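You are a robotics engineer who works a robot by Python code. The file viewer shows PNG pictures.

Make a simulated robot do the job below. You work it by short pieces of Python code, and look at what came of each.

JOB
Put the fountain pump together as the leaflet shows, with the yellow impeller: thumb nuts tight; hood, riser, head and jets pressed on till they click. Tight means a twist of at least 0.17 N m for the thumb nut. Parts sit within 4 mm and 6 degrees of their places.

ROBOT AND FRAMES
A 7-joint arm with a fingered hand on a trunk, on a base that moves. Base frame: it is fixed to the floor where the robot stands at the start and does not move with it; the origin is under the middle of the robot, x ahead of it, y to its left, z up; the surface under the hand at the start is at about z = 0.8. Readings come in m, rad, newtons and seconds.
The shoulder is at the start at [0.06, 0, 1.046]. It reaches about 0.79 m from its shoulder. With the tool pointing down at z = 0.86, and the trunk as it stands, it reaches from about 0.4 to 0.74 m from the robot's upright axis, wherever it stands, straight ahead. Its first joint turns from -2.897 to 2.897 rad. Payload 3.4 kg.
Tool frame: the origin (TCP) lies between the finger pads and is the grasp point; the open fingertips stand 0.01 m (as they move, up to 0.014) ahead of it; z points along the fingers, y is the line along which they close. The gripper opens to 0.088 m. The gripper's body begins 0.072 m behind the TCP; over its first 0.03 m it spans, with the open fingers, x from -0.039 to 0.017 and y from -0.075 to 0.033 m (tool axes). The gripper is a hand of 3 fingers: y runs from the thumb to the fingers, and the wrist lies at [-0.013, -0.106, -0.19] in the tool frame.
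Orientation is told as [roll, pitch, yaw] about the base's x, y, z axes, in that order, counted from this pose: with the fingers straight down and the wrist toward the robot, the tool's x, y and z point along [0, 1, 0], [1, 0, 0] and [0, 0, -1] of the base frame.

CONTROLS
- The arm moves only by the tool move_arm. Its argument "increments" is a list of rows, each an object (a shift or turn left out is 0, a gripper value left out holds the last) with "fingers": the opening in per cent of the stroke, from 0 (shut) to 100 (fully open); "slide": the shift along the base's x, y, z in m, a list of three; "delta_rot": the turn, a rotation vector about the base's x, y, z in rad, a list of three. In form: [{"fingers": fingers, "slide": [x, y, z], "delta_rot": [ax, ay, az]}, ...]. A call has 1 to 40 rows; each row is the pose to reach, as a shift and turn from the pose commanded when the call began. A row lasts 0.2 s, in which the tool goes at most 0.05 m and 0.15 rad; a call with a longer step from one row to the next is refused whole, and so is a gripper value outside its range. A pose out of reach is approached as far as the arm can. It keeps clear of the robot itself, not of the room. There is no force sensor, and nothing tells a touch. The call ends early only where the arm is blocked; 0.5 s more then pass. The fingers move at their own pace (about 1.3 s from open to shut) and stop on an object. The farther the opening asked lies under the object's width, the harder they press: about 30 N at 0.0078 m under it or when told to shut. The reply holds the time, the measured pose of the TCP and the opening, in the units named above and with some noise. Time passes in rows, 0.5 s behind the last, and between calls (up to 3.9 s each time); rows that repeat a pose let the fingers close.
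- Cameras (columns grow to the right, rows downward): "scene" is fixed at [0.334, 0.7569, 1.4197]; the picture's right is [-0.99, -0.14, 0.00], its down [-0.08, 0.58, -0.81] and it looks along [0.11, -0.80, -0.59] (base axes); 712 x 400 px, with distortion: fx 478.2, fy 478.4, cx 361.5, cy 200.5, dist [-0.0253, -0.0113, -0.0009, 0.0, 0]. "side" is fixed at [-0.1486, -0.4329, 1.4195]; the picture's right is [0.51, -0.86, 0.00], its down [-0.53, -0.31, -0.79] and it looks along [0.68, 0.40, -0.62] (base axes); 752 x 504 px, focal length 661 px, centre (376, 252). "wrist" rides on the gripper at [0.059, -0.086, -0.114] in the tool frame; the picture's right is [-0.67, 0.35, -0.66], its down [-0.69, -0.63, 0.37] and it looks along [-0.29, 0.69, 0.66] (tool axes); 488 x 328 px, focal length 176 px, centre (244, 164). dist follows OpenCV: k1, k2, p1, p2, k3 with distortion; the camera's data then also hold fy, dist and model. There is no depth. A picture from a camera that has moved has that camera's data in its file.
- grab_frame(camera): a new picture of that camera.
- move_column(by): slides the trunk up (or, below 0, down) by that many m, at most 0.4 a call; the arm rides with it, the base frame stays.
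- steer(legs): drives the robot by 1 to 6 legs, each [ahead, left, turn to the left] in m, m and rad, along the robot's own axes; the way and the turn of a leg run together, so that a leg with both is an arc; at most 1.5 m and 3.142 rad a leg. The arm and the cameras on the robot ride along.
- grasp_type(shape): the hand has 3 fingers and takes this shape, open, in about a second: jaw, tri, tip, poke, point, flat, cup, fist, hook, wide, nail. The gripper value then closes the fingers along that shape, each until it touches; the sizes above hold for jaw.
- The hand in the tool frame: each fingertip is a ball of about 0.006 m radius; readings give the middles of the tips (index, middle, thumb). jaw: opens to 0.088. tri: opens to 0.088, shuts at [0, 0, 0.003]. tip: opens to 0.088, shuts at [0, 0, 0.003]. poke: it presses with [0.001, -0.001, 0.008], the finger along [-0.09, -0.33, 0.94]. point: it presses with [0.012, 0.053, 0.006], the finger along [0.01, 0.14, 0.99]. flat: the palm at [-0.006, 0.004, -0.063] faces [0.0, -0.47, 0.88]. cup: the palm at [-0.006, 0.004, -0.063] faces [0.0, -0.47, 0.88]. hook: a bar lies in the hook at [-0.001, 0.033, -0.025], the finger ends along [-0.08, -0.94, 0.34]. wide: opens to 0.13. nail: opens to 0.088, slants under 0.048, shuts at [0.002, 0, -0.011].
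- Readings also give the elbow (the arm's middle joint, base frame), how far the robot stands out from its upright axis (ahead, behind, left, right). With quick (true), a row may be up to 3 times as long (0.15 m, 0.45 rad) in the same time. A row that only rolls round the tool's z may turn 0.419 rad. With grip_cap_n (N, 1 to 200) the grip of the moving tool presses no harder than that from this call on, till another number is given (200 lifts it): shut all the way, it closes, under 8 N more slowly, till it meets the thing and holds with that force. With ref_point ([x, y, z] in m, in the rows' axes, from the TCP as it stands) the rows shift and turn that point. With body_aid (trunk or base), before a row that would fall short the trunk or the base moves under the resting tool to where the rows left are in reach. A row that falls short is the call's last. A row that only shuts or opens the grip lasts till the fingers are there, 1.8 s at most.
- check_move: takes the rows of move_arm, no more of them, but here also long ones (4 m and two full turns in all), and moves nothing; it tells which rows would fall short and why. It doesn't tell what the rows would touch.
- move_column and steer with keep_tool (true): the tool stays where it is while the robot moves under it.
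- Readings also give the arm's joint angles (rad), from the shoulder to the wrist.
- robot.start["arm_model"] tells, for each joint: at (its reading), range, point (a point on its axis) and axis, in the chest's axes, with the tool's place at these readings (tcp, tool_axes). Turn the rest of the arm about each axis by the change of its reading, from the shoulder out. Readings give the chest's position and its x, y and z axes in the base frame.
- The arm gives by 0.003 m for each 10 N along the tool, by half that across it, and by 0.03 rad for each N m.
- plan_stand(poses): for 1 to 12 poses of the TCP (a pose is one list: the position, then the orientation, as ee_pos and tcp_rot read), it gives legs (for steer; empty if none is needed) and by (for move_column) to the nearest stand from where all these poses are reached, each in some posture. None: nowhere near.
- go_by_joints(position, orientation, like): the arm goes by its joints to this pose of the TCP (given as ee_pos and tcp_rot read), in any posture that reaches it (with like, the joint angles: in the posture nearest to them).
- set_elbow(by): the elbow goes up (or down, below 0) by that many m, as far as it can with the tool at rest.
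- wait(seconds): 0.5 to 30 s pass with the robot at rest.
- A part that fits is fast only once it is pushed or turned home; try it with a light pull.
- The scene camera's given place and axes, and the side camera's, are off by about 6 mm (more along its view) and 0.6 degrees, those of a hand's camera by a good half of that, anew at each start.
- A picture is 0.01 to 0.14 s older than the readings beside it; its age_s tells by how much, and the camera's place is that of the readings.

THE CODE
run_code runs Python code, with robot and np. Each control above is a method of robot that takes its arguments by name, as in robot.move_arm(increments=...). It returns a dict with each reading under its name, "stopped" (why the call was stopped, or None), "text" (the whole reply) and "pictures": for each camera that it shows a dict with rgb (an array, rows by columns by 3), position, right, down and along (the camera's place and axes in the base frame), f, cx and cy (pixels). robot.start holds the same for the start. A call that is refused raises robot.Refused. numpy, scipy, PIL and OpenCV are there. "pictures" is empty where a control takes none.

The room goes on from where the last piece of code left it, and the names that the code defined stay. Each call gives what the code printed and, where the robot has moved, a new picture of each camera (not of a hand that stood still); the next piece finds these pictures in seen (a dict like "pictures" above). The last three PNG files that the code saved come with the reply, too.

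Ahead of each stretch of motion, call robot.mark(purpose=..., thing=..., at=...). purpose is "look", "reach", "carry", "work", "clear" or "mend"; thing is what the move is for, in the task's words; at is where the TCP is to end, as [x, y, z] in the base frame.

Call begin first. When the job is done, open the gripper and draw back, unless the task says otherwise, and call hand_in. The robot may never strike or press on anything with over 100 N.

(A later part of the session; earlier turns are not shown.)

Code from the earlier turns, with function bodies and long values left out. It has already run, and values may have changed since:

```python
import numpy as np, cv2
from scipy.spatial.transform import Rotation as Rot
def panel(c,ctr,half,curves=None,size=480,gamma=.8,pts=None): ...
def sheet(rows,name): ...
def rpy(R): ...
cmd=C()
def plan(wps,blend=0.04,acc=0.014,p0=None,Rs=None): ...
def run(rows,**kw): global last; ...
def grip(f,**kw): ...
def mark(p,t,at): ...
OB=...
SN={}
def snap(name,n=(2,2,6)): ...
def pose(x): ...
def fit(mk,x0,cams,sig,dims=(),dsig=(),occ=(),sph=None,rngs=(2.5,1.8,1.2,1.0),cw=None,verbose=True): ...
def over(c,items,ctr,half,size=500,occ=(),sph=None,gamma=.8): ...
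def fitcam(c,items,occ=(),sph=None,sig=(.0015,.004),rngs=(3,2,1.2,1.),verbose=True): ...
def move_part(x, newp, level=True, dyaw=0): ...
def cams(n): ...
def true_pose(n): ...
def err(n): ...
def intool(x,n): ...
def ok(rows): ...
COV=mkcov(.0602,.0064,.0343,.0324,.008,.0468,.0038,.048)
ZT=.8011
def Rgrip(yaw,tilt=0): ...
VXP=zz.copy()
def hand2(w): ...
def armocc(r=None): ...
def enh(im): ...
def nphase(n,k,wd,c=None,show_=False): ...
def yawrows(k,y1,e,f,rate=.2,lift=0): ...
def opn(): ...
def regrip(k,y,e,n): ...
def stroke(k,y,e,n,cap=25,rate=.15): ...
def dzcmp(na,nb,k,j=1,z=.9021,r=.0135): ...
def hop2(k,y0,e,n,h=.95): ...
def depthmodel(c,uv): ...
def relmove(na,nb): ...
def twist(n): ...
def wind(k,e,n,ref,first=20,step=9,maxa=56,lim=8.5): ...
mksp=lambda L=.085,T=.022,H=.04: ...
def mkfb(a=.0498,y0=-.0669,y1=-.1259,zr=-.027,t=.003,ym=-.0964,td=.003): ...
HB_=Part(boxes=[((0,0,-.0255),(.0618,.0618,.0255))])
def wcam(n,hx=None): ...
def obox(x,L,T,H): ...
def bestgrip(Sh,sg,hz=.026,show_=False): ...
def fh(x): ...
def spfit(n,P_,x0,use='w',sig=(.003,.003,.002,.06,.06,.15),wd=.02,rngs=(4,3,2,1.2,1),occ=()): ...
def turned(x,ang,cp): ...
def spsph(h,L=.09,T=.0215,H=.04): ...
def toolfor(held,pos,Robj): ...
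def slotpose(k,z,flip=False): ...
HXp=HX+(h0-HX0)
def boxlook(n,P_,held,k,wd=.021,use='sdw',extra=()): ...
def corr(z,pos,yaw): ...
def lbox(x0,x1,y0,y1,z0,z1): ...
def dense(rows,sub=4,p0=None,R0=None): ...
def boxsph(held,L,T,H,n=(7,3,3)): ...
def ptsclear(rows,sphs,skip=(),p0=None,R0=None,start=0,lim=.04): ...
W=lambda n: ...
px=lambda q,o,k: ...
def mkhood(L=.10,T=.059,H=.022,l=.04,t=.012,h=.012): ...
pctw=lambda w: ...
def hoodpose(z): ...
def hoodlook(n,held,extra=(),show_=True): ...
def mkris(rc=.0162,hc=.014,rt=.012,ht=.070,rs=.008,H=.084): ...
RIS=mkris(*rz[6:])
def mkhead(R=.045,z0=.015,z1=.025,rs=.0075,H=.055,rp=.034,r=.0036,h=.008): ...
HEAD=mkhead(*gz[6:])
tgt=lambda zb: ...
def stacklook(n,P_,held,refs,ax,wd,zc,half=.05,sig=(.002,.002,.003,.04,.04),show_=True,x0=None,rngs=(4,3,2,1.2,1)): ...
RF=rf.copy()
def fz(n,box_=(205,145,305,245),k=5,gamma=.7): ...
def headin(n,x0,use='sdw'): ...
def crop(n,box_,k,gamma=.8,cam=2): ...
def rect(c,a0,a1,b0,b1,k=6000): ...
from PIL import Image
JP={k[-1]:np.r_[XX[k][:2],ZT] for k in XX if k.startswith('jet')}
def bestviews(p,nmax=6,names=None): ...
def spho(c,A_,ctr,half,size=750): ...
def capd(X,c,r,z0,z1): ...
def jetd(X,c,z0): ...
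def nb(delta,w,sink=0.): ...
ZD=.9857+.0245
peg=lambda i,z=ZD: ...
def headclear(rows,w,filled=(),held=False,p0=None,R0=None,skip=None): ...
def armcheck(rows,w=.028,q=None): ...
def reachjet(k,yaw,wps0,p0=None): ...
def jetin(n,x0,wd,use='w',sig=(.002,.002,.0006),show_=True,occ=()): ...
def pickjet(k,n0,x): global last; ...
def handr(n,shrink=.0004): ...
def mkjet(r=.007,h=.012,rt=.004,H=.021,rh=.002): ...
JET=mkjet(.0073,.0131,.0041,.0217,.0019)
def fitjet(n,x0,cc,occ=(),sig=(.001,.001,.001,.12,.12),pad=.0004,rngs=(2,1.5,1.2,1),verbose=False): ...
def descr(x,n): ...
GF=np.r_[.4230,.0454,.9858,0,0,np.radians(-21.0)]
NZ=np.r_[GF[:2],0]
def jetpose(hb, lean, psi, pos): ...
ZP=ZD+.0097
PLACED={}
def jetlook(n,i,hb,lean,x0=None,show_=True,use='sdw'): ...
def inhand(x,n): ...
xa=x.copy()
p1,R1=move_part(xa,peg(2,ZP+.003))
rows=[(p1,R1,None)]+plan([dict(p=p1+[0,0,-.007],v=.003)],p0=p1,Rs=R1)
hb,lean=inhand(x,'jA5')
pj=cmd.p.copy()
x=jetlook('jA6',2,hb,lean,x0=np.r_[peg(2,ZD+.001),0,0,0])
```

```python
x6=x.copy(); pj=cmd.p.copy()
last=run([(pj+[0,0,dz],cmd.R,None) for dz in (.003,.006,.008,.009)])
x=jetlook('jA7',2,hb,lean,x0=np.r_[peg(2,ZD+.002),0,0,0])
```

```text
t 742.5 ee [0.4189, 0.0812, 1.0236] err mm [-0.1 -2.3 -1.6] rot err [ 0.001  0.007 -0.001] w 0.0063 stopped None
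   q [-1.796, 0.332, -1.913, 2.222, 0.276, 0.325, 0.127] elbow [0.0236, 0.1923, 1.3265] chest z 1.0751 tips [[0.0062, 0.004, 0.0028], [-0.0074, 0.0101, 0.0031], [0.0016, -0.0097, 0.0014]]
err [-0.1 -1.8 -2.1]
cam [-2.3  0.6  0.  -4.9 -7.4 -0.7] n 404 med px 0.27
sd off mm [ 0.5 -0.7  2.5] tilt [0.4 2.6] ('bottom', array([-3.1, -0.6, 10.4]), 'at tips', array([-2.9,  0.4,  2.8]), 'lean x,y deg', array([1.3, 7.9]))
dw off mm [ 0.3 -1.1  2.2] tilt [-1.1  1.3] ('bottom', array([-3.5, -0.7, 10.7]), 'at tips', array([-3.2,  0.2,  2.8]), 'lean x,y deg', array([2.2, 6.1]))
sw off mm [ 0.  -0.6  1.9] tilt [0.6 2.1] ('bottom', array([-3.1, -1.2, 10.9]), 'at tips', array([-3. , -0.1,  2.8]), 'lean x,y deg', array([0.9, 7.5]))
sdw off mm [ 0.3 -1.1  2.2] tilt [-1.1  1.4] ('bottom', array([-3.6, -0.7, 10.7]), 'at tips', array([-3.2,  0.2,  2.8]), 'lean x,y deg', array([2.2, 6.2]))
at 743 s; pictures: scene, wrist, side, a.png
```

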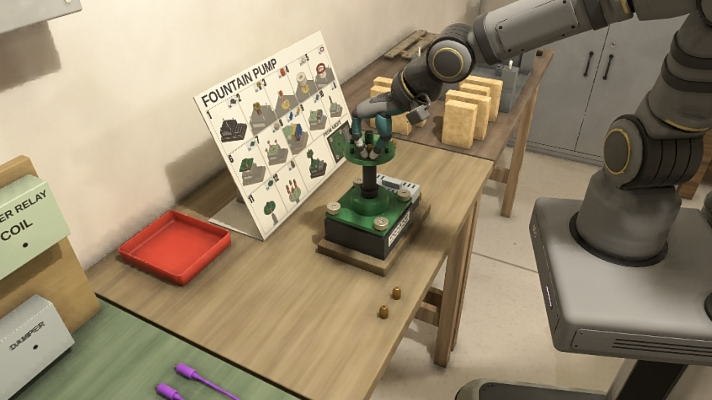

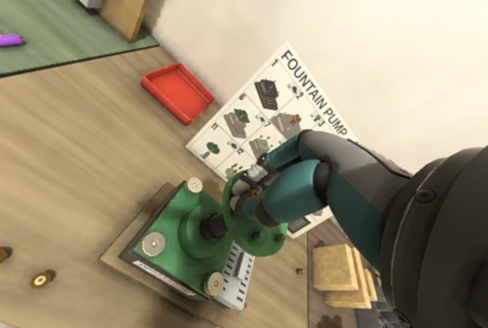

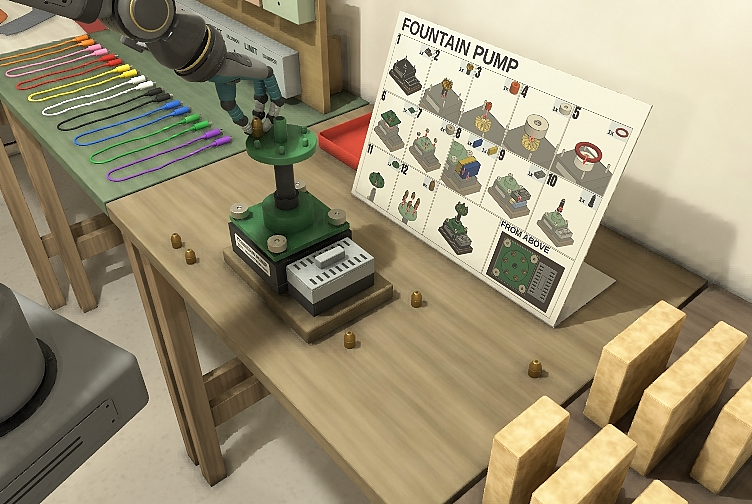

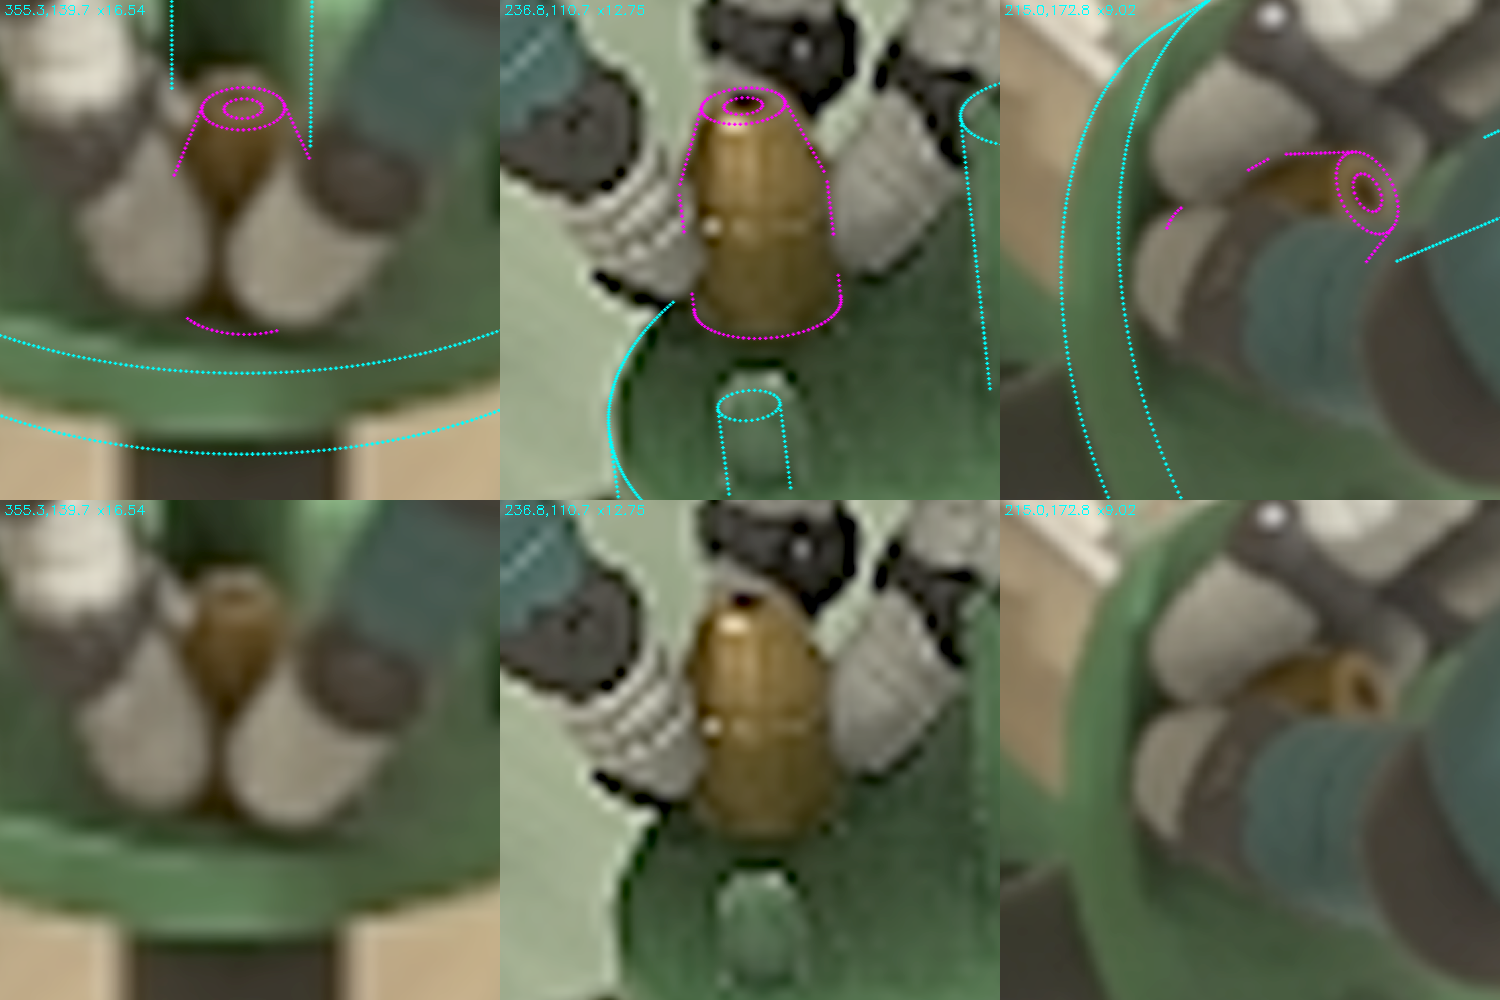

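```python
def reljet(n,i,x0):
    s,d,w=cams(n); sph=np.vstack([handr(n,-.001)])
    g=fit(HEAD,GF,[s,d],[.002,.002,.001,.03,.03,.01],occ=[(JET,x0)]+[(JET,v) for v in PLACED.values()],sph=sph,rngs=(2,1.5,1.2,1),verbose=False)
    x=fitjet(n,x0,[s,d],occ=[(HEAD,g)]+[(JET,v) for v in PLACED.values()],sig=(.0012,.0012,.002,.05,.05),rngs=(2.5,1.8,1.2,1))
    p,R=pose(g); l=(x[:3]-p)@R; a=np.pi/3*i
    print(n,'head',((g[:3]-GF[:3])*1e3).round(1),np.degrees(g[3:5]).round(1),'jet on head mm',((l-[.0345*np.cos(a),.0345*np.sin(a),.0245])*1e3).round(1)); return g,x,l[2]-.0245
for n,zz in (('jA5',.005),('jA6',.001),('jA7',.002)): reljet(n,2,np.r_[peg(2,ZD+zz),0,0,0])
```

```text
jA5 head [-0.3 -0.2  0.2] [ 0.4 -0.5] jet on head mm [0.3 0.2 4.8]
jA6 head [0.1 0.4 0.2] [-1.2  0.2] jet on head mm [ 0.2 -0.8  1.1]
jA7 head [-0.1  0.1  0.6] [1.3 1.1] jet on head mm [ 0.1 -0.3  0.9]
at 743 s; pictures: none, as the robot has not moved
```

```python
PLACED[2]=np.r_[peg(2,ZD+.001),0,0,0]
HB0=np.array([-.003,-.0008,.0122]); LEAN0=np.radians([0,4.5])
def leave_and_reach(k,yaw,i,via):
    pg,R=jetpose(HB0,LEAN0,yaw,JP[k])
    pr=cmd.p+[0,0,-.001]
    rows=[(pr,cmd.R,pctw(.021))]+plan([dict(p=pr+[0,0,.034],b=.012,v=.03)]+via+[dict(p=pg+[0,0,.085],R=R,b=.04,f=pctw(.028)),dict(p=pg+[0,0,.024],R=R,v=.02)],p0=pr)
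    print(len(rows),'head',headclear(rows[1:],.021,filled=[j for j in PLACED if j!=i],skip=i,p0=pr),headclear(rows[3:],.028,filled=list(PLACED),p0=rows[2][0],R0=rows[2][1]))
    r2=rows+[(pg,R,None)]
    print(ptsclear(r2,hand2(.028),skip=('head','riser','jet'+k),lim=.03),armcheck(r2))
    return rows,pg,R
rows,pg,RJ=leave_and_reach('B',-58,2,[dict(p=[.375,.16,1.045],R=Rgrip(-45,-4),b=.05,f=pctw(.028))])
print(ok(rows))
```

```text
14 head (0.0067, 'disc', 0) (0.0157, 'P2', 0)
{'table': (0.0017, 14, 24), 'board': (0.0138, 14, 16), 'jetC': (0.018, 14, 27), 'pump': (0.0228, 11, 19), 'nut2': (0.0237, 10, 19)} (array([-1.64,  1.26, -1.17,  2.15,  0.76,  0.56,  1.12]), 'minj6', np.float64(0.32), {})
True
at 743 s; pictures: scene, wrist, side
```

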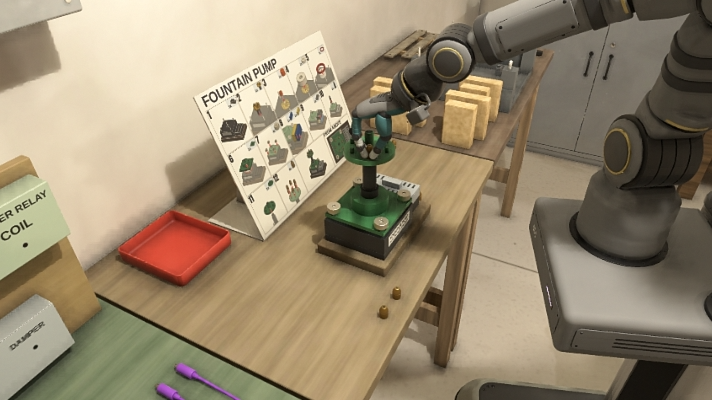

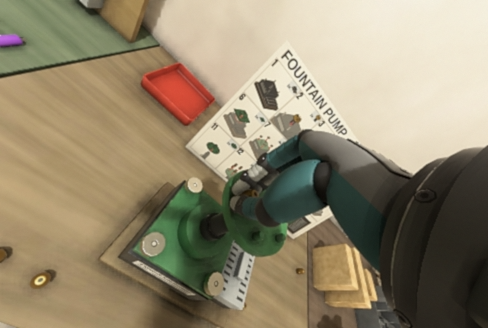

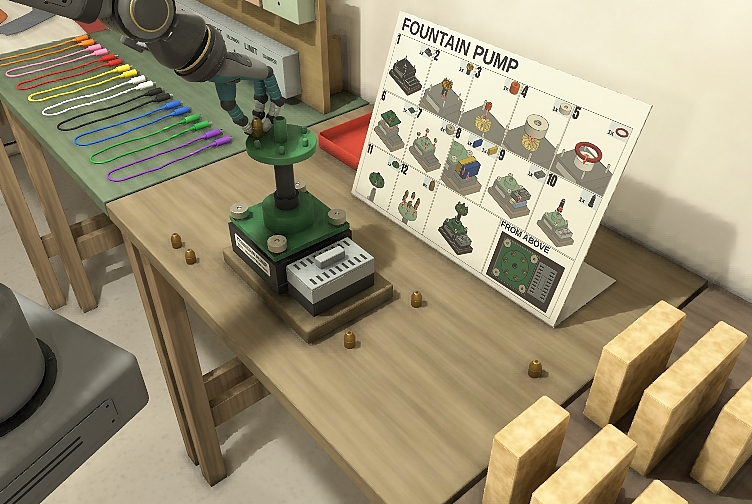

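```python
mark('reach','jet',pg)
last=run(rows)
x=jetin('jB0',JP['B'],.028)
s,d,w=cams('jB0'); g=fit(HEAD,GF,[s,d],[.002,.002,.001,.03,.03,.02],occ=[(JET,PLACED[2])],sph=armocc(),rngs=(2,1.2,1))
xx=fit(JET,PLACED[2],[s,d],[.001,.001,.002,.05,.05],occ=[(HEAD,g)],sph=armocc(),rngs=(2,1.2,1)); print((xx[:3]-peg(2))*1e3)
Image.fromarray(np.hstack([panel(c,NZ+[0,0,1.015],.055,size=500) for c in (s,d,w)])).save('b.png')
```

```text
t 746.6 ee [0.36, 0.1846, 0.8369] err mm [ 0.7 -1.5 -0.4] rot err [-0.002 -0.001  0.004] w 0.0272 stopped None
   q [-1.665, 1.218, -1.232, 2.169, 0.723, 0.593, 1.101] elbow [0.0155, 0.3637, 1.1554] chest z 1.0752 tips [[0.0052, 0.0196, 0.0039], [-0.0093, 0.0201, 0.0029], [0.0006, -0.021, 0.0029]]
err [ 0.2 -0.2 -0.7]
fit [0.3564 0.1854 0.801 ] tilt [-0.  0. -0.] dims [] sd mm [0.28 0.56 0.57] [0. 0. 0.] n [25]
in tool [-2.9 -4.1 35.5] prior [-3.  -3.  35.4]
fit [0.4231 0.0454 0.9865] tilt [  1.4   0.8 -21.5] dims [] sd mm [0.18 0.2  0.09] [0.2 0.2 0.4] n [228, 297]
fit [0.4189 0.0789 1.0123] tilt [0.1 1.4 0. ] dims [] sd mm [0.33 0.38 0.25] [1.4 1.4 0. ] n [43, 53]
[ 1.2872 -0.6234  2.1221]
at 747 s; pictures: scene, wrist, side, a.png, b.png
```

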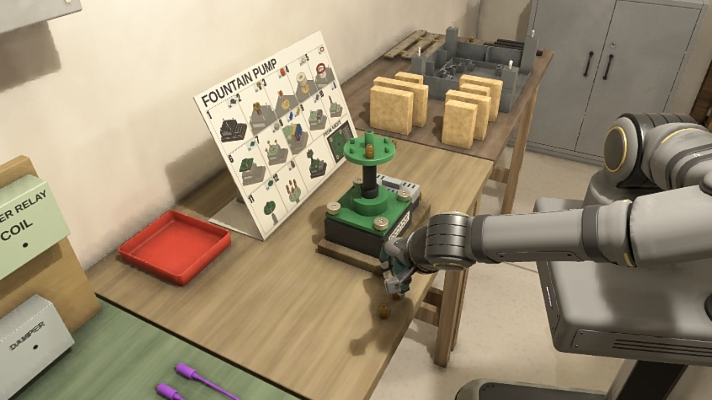

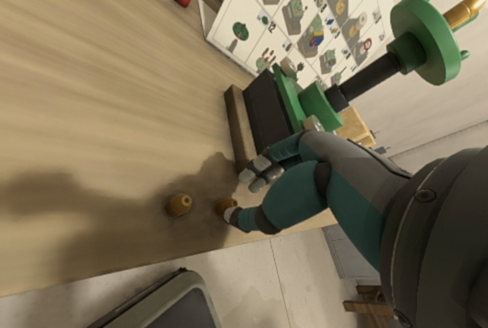

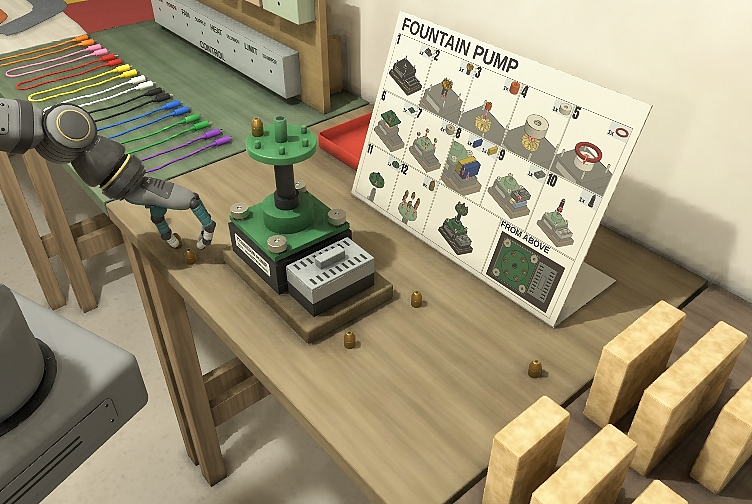

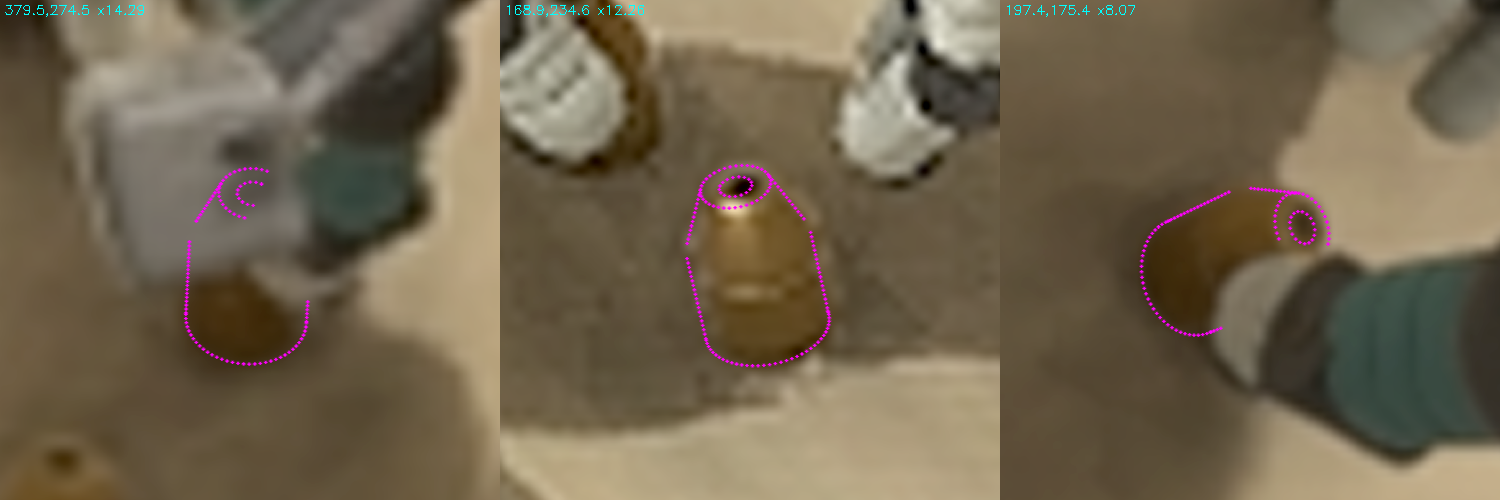

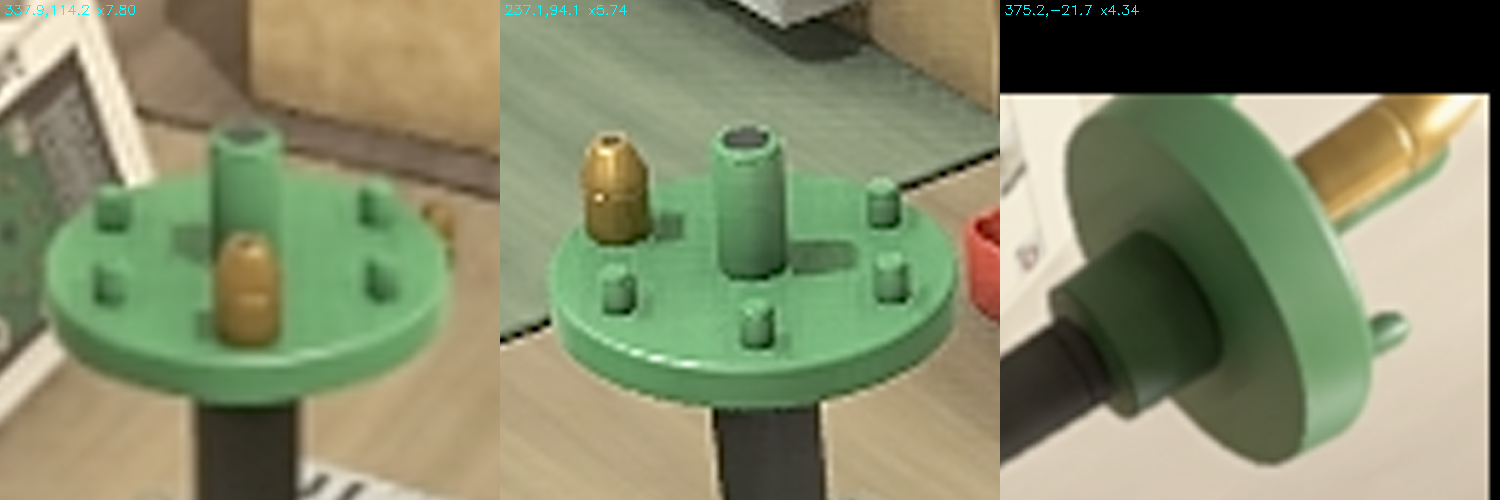

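```python
GF=g.copy()
def peg(i,z=None):
    p,R=pose(GF); a=np.pi/3*i; h=0 if z is None else z-ZD
    return p+R@np.array([.0345*np.cos(a),.0345*np.sin(a),.0245+h])
def upd_placed():
    for j in PLACED: PLACED[j]=np.r_[peg(j,ZD+.001),GF[3:5],0]
upd_placed()
def pickjet(k,n0,x):
    global last
    h=(intool(x,n0)[0]+intool(np.r_[JP[k],0,0,0],n0)[0])/2
    last=run(plan([dict(p=cmd.p+cmd.R@(h-HB0),v=.012,f=pctw(.021))]))
    print('TCP height',round(last['ee_pos'][2]-ZT,4))
    assert .0097<last['ee_pos'][2]-ZT<.0145
    last=grip(0,grip_cap_n=8)
def heldlook(n,k):
    s,d,w=snap(n,n=(4,6,6)); p,R=true_pose(n)
    T=np.array(SN[n]['r']['fingertips'])[:,:2]; c=np.linalg.solve(2*(T[1:]-T[0]),(T[1:]**2).sum(1)-(T[0]**2).sum()); print('tips circle',(c*1e3).round(1),round(np.linalg.norm(T[0]-c)*1e3,1))
    x0=np.r_[(p+R@[c[0]*.5-.0017,c[1]*.5-.0004,.011])[:2],ZT,0,0,0]
    x=fitjet(n,x0,[s,d,w],sig=(.0012,.0012,.0006,.06,.06),rngs=(2.5,1.8,1.2,1)); print(descr(x,n))
    sheet([[over(c_,[(JET,x)],x[:3]+[0,0,.012],.022,size=500,gamma=.6,sph=handr(n,-.0004)) for c_ in (s,d,w)]],'a.png'); return x
pickjet('B','jB0',x)
x=heldlook('jB1','B')
```

```text
t 747.7 ee [0.3596, 0.1856, 0.8132] err mm [ 0.8 -1.3 -0.7] rot err [-0.003  0.     0.004] w 0.0211 stopped None
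   q [-1.637, 1.255, -1.162, 2.15, 0.754, 0.555, 1.126] elbow [0.0219, 0.3611, 1.1434] chest z 1.0752 tips [[0.0049, 0.0156, 0.0037], [-0.0089, 0.0155, 0.0023], [0.0005, -0.0162, 0.0017]]
TCP height 0.0121
t 748.9 ee [0.3595, 0.1858, 0.8131] err mm [ 0.7 -1.1 -0.8] rot err [-0.    -0.     0.004] w 0.0095 stopped None
   q [-1.637, 1.253, -1.162, 2.15, 0.754, 0.555, 1.126] elbow [0.0219, 0.3611, 1.1434] chest z 1.0752 tips [[0.0045, 0.0086, 0.0024], [-0.0085, 0.0112, 0.003], [0.0009, -0.0094, 0.0023]]
tips circle [-3.8  0.9] 11.3
('bottom', array([-4.,  0., 13.]), 'at tips', array([-4.1,  1.3,  2.8]), 'lean x,y deg', array([-0.3,  7.2]))
at 749 s; pictures: scene, wrist, side, a.png
```

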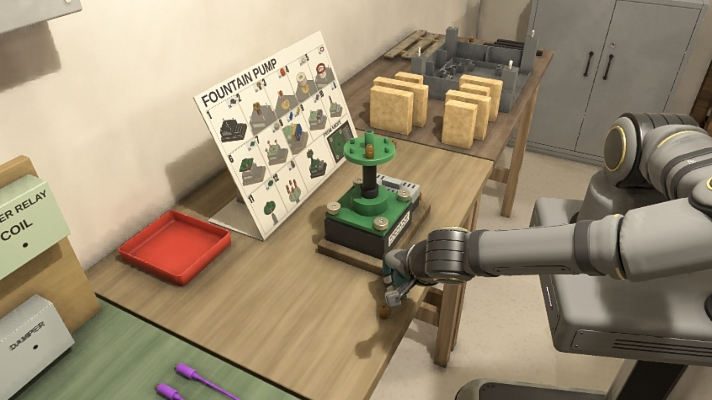

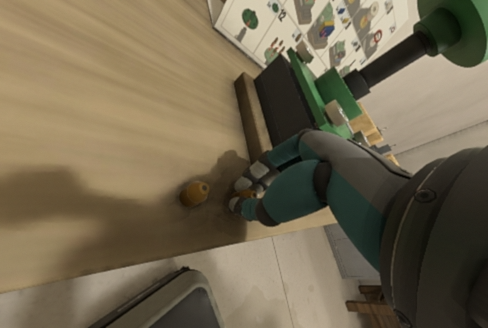

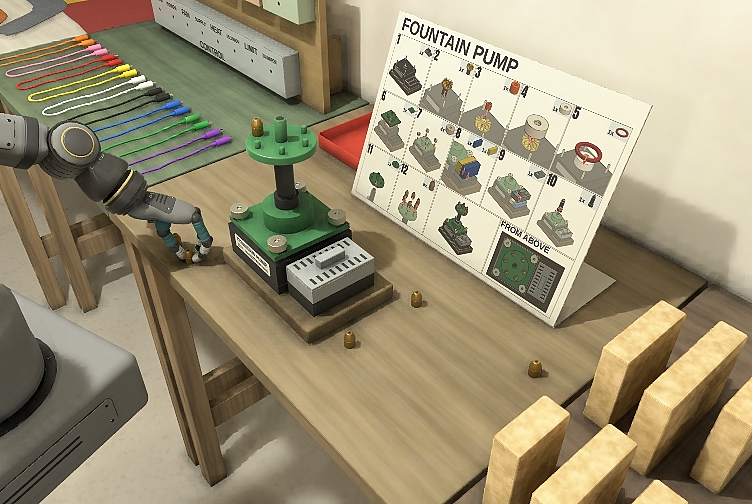

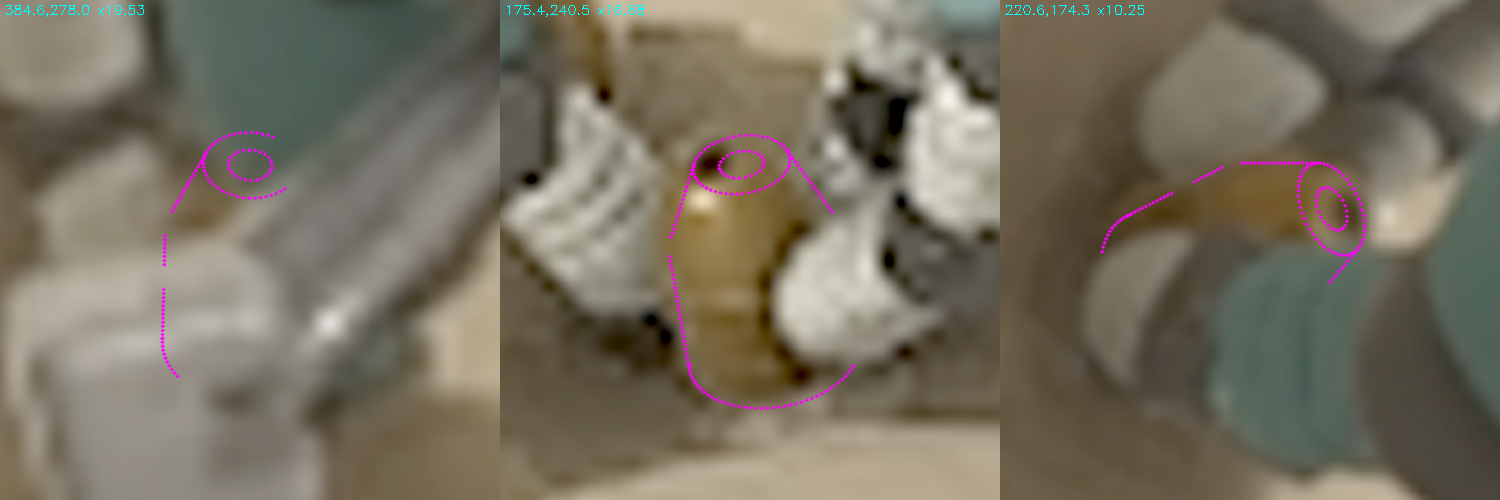

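```python
def carry_plan(k,i,psi,hb,lean,via):
    ph,Rh=jetpose(hb,lean,psi,peg(i,ZP+.005))
    rows=plan(via(ph,Rh)+[dict(p=ph+[0,0,.024],R=Rh,b=.015),dict(p=ph,v=.012)],acc=.012)
    pf=ph+[0,0,-.0145]
    print(len(rows),'head',headclear(rows,.009,filled=list(PLACED),held=True,skip=i),'seated',[nb2(i,pf,Rh,w_) for w_ in (.009,.021)])
    print(ptsclear(rows,hand2(.009),skip=('head','jet'+k),start=1,lim=.03),armcheck(rows+[(pf,Rh,None)]))
    return rows,pf
def nb2(i,p,R,w):
    H=hand2(w); X=np.c_[p+H[:,:3]@R.T,H[:,3]]; o={'stem':capd(X,NZ[:2],.0073,ZD,ZD+.030).min()}
    for j in ((i-1)%6,(i+1)%6): o['P%d'%j]=(jetd(X,peg(j)[:2],ZD+.001) if j in PLACED else capd(X,peg(j)[:2],.0033,ZD,ZD+.0097)).min()
    return {a:round(float(b)*1e3,1) for a,b in o.items()}
hb=np.array([-.0036,-.0005,.0122]); lean=np.radians([0,5])
rows,pf=carry_plan('B',3,-75,hb,lean,lambda ph,Rh:[dict(p=cmd.p+[-.003,-.005,.14],b=.07),dict(p=ph+[-.025,.065,.035],R=Rh,b=.04)])
print(ok(rows))
```

```text
13 head (0.0051, 'stem', 12) seated [{'stem': 4.7, 'P2': 13.8, 'P4': 6.7}, {'stem': 5.2, 'P2': 13.7, 'P4': 4.8}]
{'table': (0.0197, 1, 24), 'jetC': (0.0239, 1, 27), 'board': (0.0255, 1, 15), 'pump': (0.0279, 2, 19), 'nut2': (0.0291, 2, 19)} (array([-1.41,  0.99, -1.7 ,  1.98,  0.4 ,  0.95,  0.96]), 'minj6', np.float64(0.58), {})
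True
at 749 s; pictures: scene, wrist, side
```

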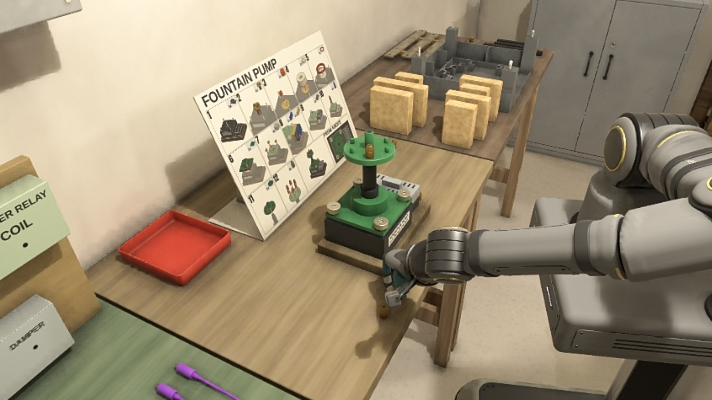

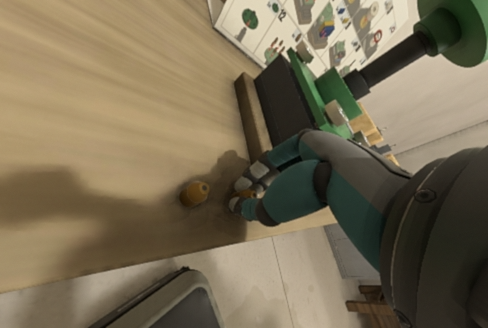

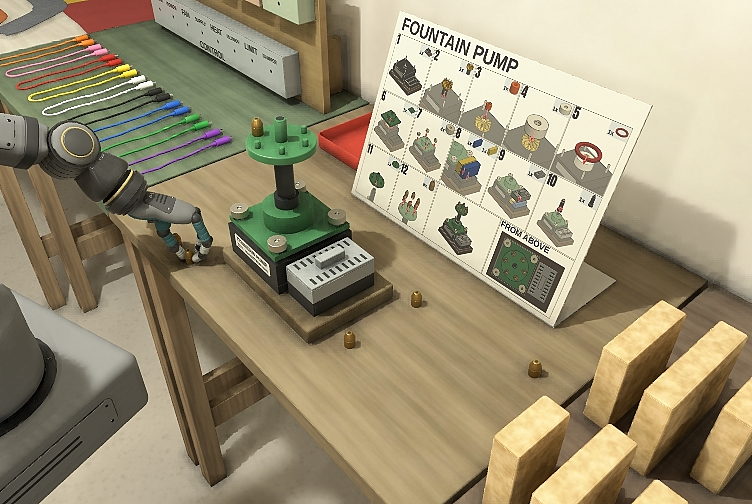

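```python
mark('carry','jet',pf)
last=run(rows,grip_cap_n=7); OB.pop('jetB')
x=jetlook('jB2',3,hb,lean)
```

```text
t 752.0 ee [0.3955, 0.0579, 1.0395] err mm [ 0.6 -0.7  0.9] rot err [-0.    -0.001  0.004] w 0.008 stopped None
   q [-1.415, 0.976, -1.737, 1.96, 0.389, 0.979, 0.937] elbow [0.0737, 0.3143, 1.2259] chest z 1.0756 tips [[0.0052, 0.0082, 0.0024], [-0.0087, 0.0115, 0.0044], [0.0008, -0.0099, 0.0023]]
err [ 0.2 -1.4  1.6]
cam [-1.1  0.7 -0.9 -1.1 -1.9  0. ] n 446 med px 0.26
sd off mm [ 1.1 -2.  16. ] tilt [-0.4  2.5] ('bottom', array([-3. , -0.1, 12.4]), 'at tips', array([-2.6,  0.7,  2.7]), 'lean x,y deg', array([2.6, 5.1]))
dw off mm [ 1.  -1.8 16.4] tilt [-1.4 -3.8] ('bottom', array([-3. , -0.3, 12.1]), 'at tips', array([-3.5,  0.1,  2.7]), 'lean x,y deg', array([-3.2,  2.6]))
sw off mm [ 1.3 -1.8 16.4] tilt [-0.9 -4.7] ('bottom', array([-2.8, -0.2, 12. ]), 'at tips', array([-3.5,  0.2,  2.7]), 'lean x,y deg', array([-4.2,  2.8]))
sdw off mm [ 1.1 -1.8 16.4] tilt [-1.2 -4.3] ('bottom', array([-3. , -0.3, 12.1]), 'at tips', array([-3.6,  0.1,  2.7]), 'lean x,y deg', array([-3.7,  2.6]))
at 752 s; pictures: scene, wrist, side, a.png
```

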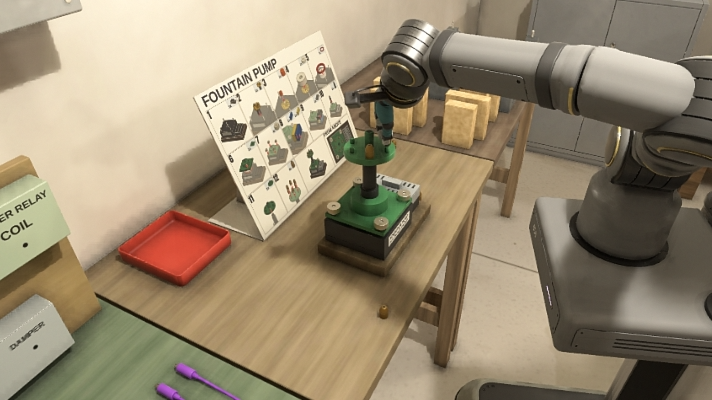

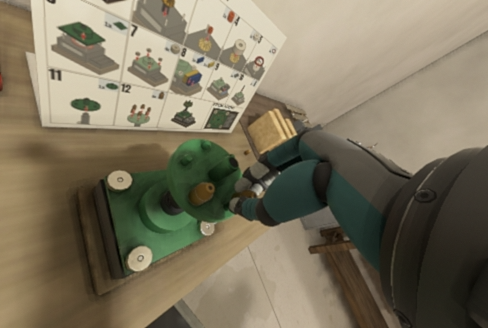

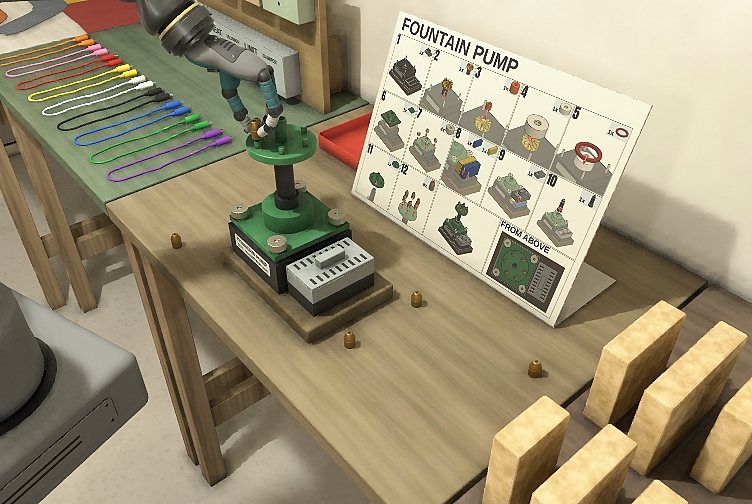

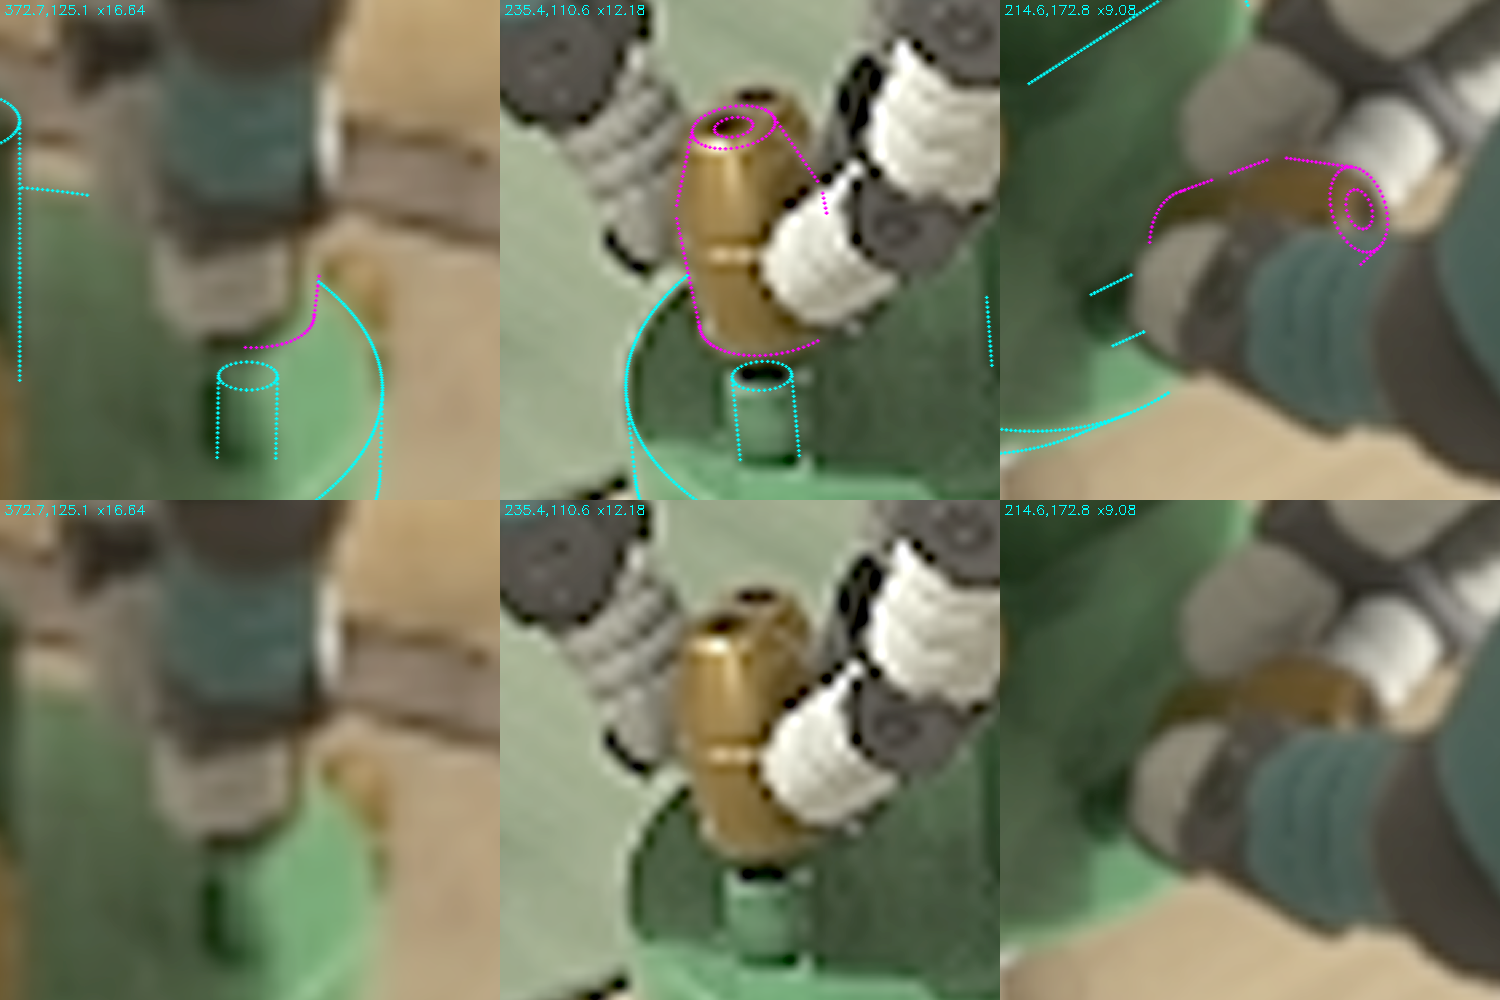

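```python
def enter(n,i,xa,n2,depth=.0045):
    global last
    hb,lean=inhand(xa,n)
    p1,R1=move_part(xa,peg(i,ZP+.0025)); print('move',((p1-cmd.p)*1e3).round(1),'turn',np.degrees(Rot.from_matrix(R1@cmd.R.T).as_rotvec()).round(1),[nb2(i,p1+[0,0,-.012],R1,w_) for w_ in (.009,.021)])
    rows=plan([dict(p=p1,R=R1,v=.02)])+plan([dict(p=p1+[0,0,-.0025-depth],v=.003)],p0=p1,Rs=R1)
    last=run(rows)
    return jetlook(n2,i,hb,lean),hb,lean
xa=x.copy(); xa[:3]=peg(3)+[.0010,-.0016,.0163]; xa[3:5]=np.radians([-.8,-3.5])
x,hb,lean=enter('jB2',3,xa,'jB3')
```

```text
move [-0.2  1.1 -4.2] turn [0.8 3.5 0. ] [{'stem': 3.6, 'P2': 13.3, 'P4': 6.5}, {'stem': 4.9, 'P2': 13.9, 'P4': 3.8}]
t 753.6 ee [0.3953, 0.0593, 1.0278] err mm [ 0.6 -0.4  0.5] rot err [0.002 0.002 0.003] w 0.008 stopped None
   q [-1.363, 0.969, -1.682, 1.925, 0.384, 1.018, 0.923] elbow [0.0871, 0.3132, 1.2269] chest z 1.0755 tips [[0.0052, 0.0082, 0.0024], [-0.0087, 0.0115, 0.0044], [0.0008, -0.0099, 0.0023]]
err [-0.2  0.6  1. ]
cam [-0.2 -0.8  0.8 -1.1 -1.3 -1. ] n 476 med px 0.25
sd off mm [0.8 1.  4.4] tilt [0.5 0.4] ('bottom', array([-2. ,  0.5, 12.4]), 'at tips', array([-2.5,  1.1,  2.7]), 'lean x,y deg', array([-3. ,  3.7]))
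dw off mm [0.2 0.6 4.9] tilt [ 1.3 -0.5] ('bottom', array([-2.7,  0.7, 12. ]), 'at tips', array([-3.4,  1.4,  2.7]), 'lean x,y deg', array([-4. ,  4.3]))
sw off mm [0.3 1.4 5.5] tilt [1.4 0.2] ('bottom', array([-2.4, -0. , 11.3]), 'at tips', array([-2.9,  0.7,  2.7]), 'lean x,y deg', array([-3.4,  4.5]))
sdw off mm [0.4 0.6 4.9] tilt [ 1.2 -1.2] ('bottom', array([-2.5,  0.7, 11.9]), 'at tips', array([-3.3,  1.4,  2.8]), 'lean x,y deg', array([-4.7,  4. ]))
at 754 s; pictures: scene, wrist, side, a.png
```

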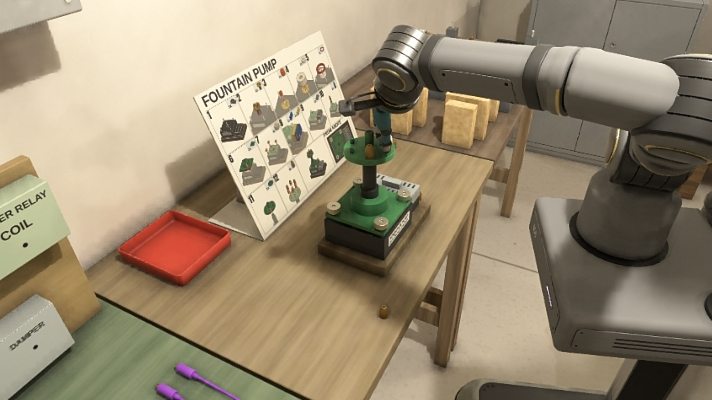

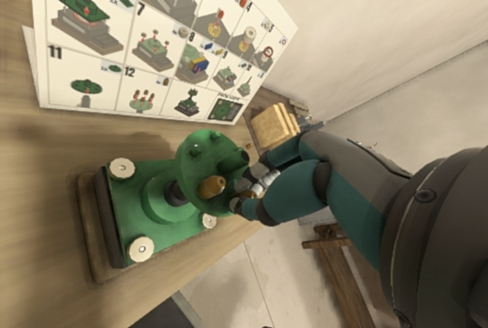

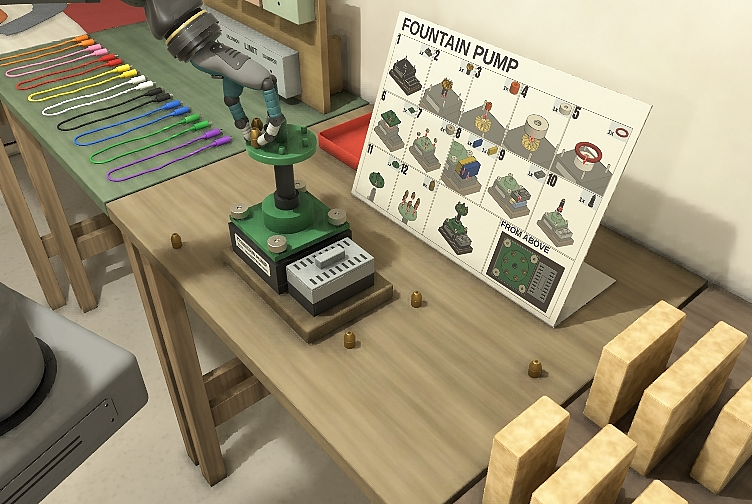

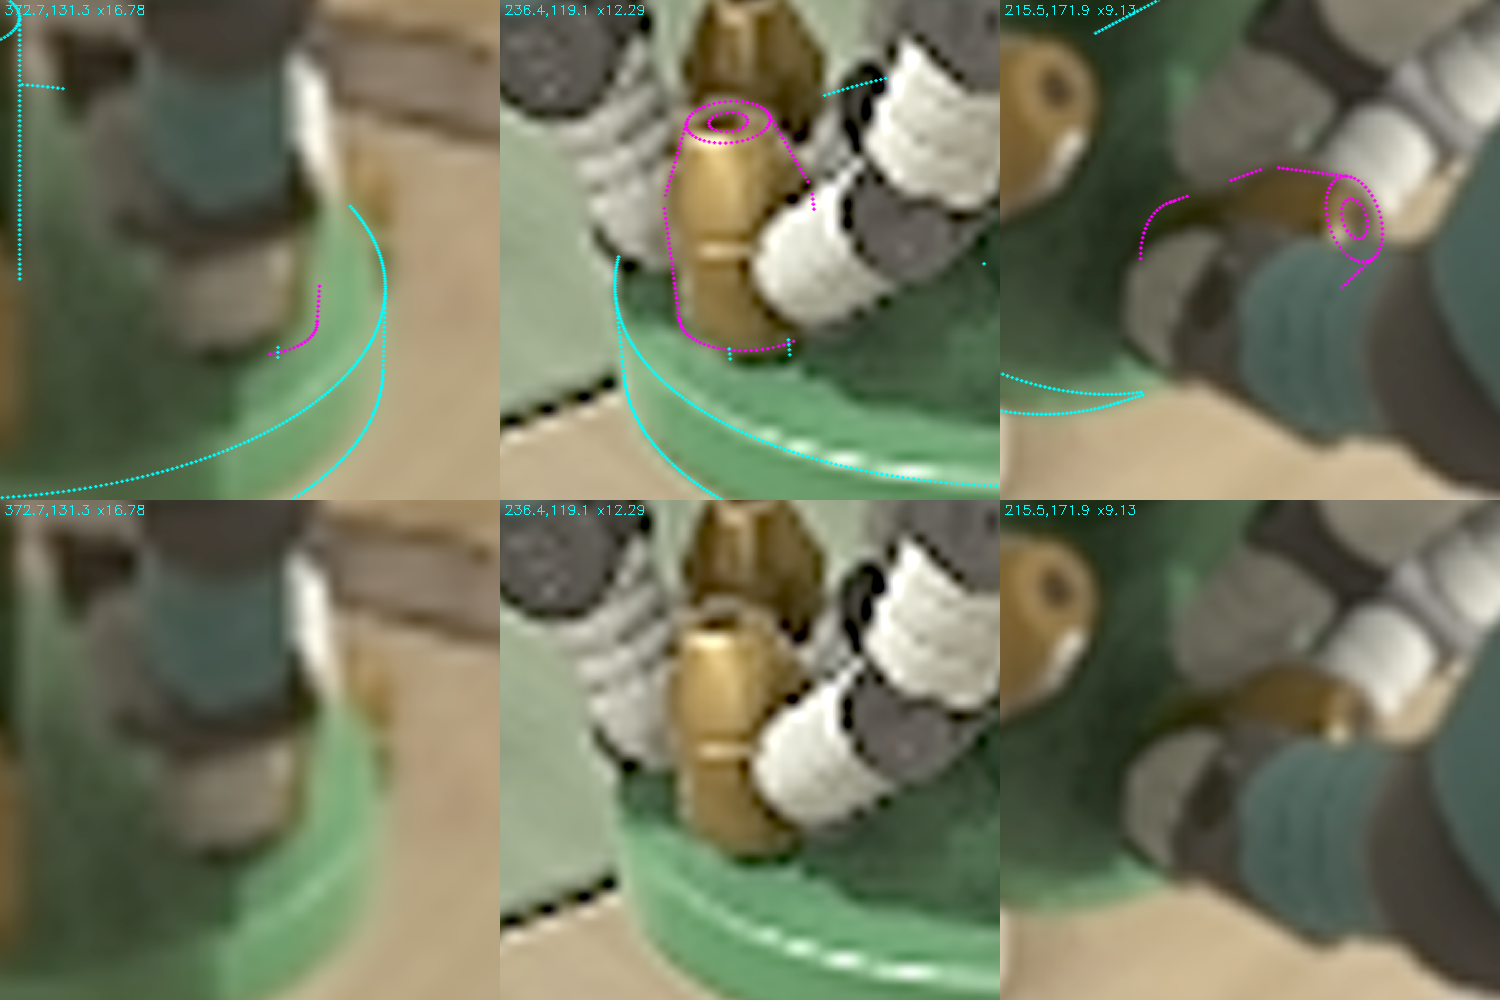

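```python
def reljet(n,i,x0,show_=False):
    s,d,w=cams(n); sph=handr(n,-.001); oj=[(JET,v) for v in PLACED.values()]
    g=fit(HEAD,GF,[s,d],[.002,.002,.001,.03,.03,.01],occ=[(JET,x0)]+oj,sph=sph,rngs=(2.5,1.5,1.2,1),verbose=False)
    x=fitjet(n,x0,[s,d],occ=[(HEAD,g)]+oj,sig=(.0008,.0008,.002,.04,.04),rngs=(2.5,1.8,1.2,1))
    p,R=pose(g); l=(x[:3]-p)@R; a=np.pi/3*i
    print(n,'err z',round(err(n)[2]*1e3,1),'head',((g[:3]-[.4230,.0454,.9858])*1e3).round(1),np.degrees(g[3:5]).round(1),'jet on head mm',((l-[.0345*np.cos(a),.0345*np.sin(a),.0245])*1e3).round(1),'in tool z',round(intool(x,n)[0][2]*1e3,1))
    ims=[over(c,[(JET,x),(HEAD,g)],peg(i,ZD+.008),.025,size=375,gamma=.7,sph=handr(n,-.0004),occ=oj) for c in (s,d)]+[panel(c,peg(i,ZD+.008),.025,size=375,gamma=.7) for c in (s,d)]
    return g,x,l[2]-.0245,ims
def press_pull(tag,i,x,push=.0045,pull=.0088):
    global last
    pj=cmd.p.copy(); gap=(x[:3]-peg(i))[2]; lat=-.5*(x[:3]-peg(i))*[1,1,0]; tot=gap+push
    mark('work','jet',pj+[0,0,-gap])
    last=run([(pj+lat+[0,0,-tot*f_],cmd.R,None) for f_ in (.21,.42,.63,.84,1)],grip_cap_n=14)
    snap(tag+'p',n=(5,6,2)); g,xp,h1,i1=reljet(tag+'p',i,np.r_[peg(i,ZD+.0005),0,0,0]); rowsI=[i1]; h2=None
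    if h1<.002:
        pj=cmd.p.copy()
        last=run([(pj+[0,0,pull*f_],cmd.R,None) for f_ in (.33,.66,.89,1)])
        snap(tag+'u',n=(5,6,2)); g,xp,h2,i2=reljet(tag+'u',i,np.r_[peg(i,ZD+.002),0,0,0]); rowsI.append(i2)
    sheet(rowsI,'a.png'); return h1,h2
print(press_pull('jB4',3,x))
```

```text
t 754.8 ee [0.3944, 0.0598, 1.0207] err mm [-0.1  0.4  2.8] rot err [0.002 0.002 0.003] w 0.0054 stopped None
   q [-1.363, 0.976, -1.667, 1.937, 0.393, 1.0, 0.932] elbow [0.0833, 0.3093, 1.2259] chest z 1.0756 tips [[0.0051, 0.0044, 0.0019], [-0.0098, 0.0092, 0.0024], [0.0012, -0.0057, 0.0021]]
jB4p err z 3.1 head [1.  0.4 0.6] [-0.5 -3.1] jet on head mm [ 0.7 -0.6  1. ] in tool z 11.3
t 756.1 ee [0.3954, 0.0592, 1.0281] err mm [ 0.9 -0.2  1.4] rot err [0.002 0.002 0.003] w 0.0066 stopped None
   q [-1.363, 0.967, -1.681, 1.925, 0.382, 1.016, 0.925] elbow [0.0832, 0.3127, 1.2265] chest z 1.0756 tips [[0.0051, 0.0044, 0.0019], [-0.0092, 0.0087, 0.0034], [0.0008, -0.0063, 0.0006]]
jB4u err z 1.4 head [0.6 0.3 0.6] [1.1 0.1] jet on head mm [ 0.3 -0.4  3.1] in tool z 13.9
(np.float64(0.0009508149986173289), np.float64(0.003138120934493404))
at 756 s; pictures: scene, wrist, side, a.png
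```

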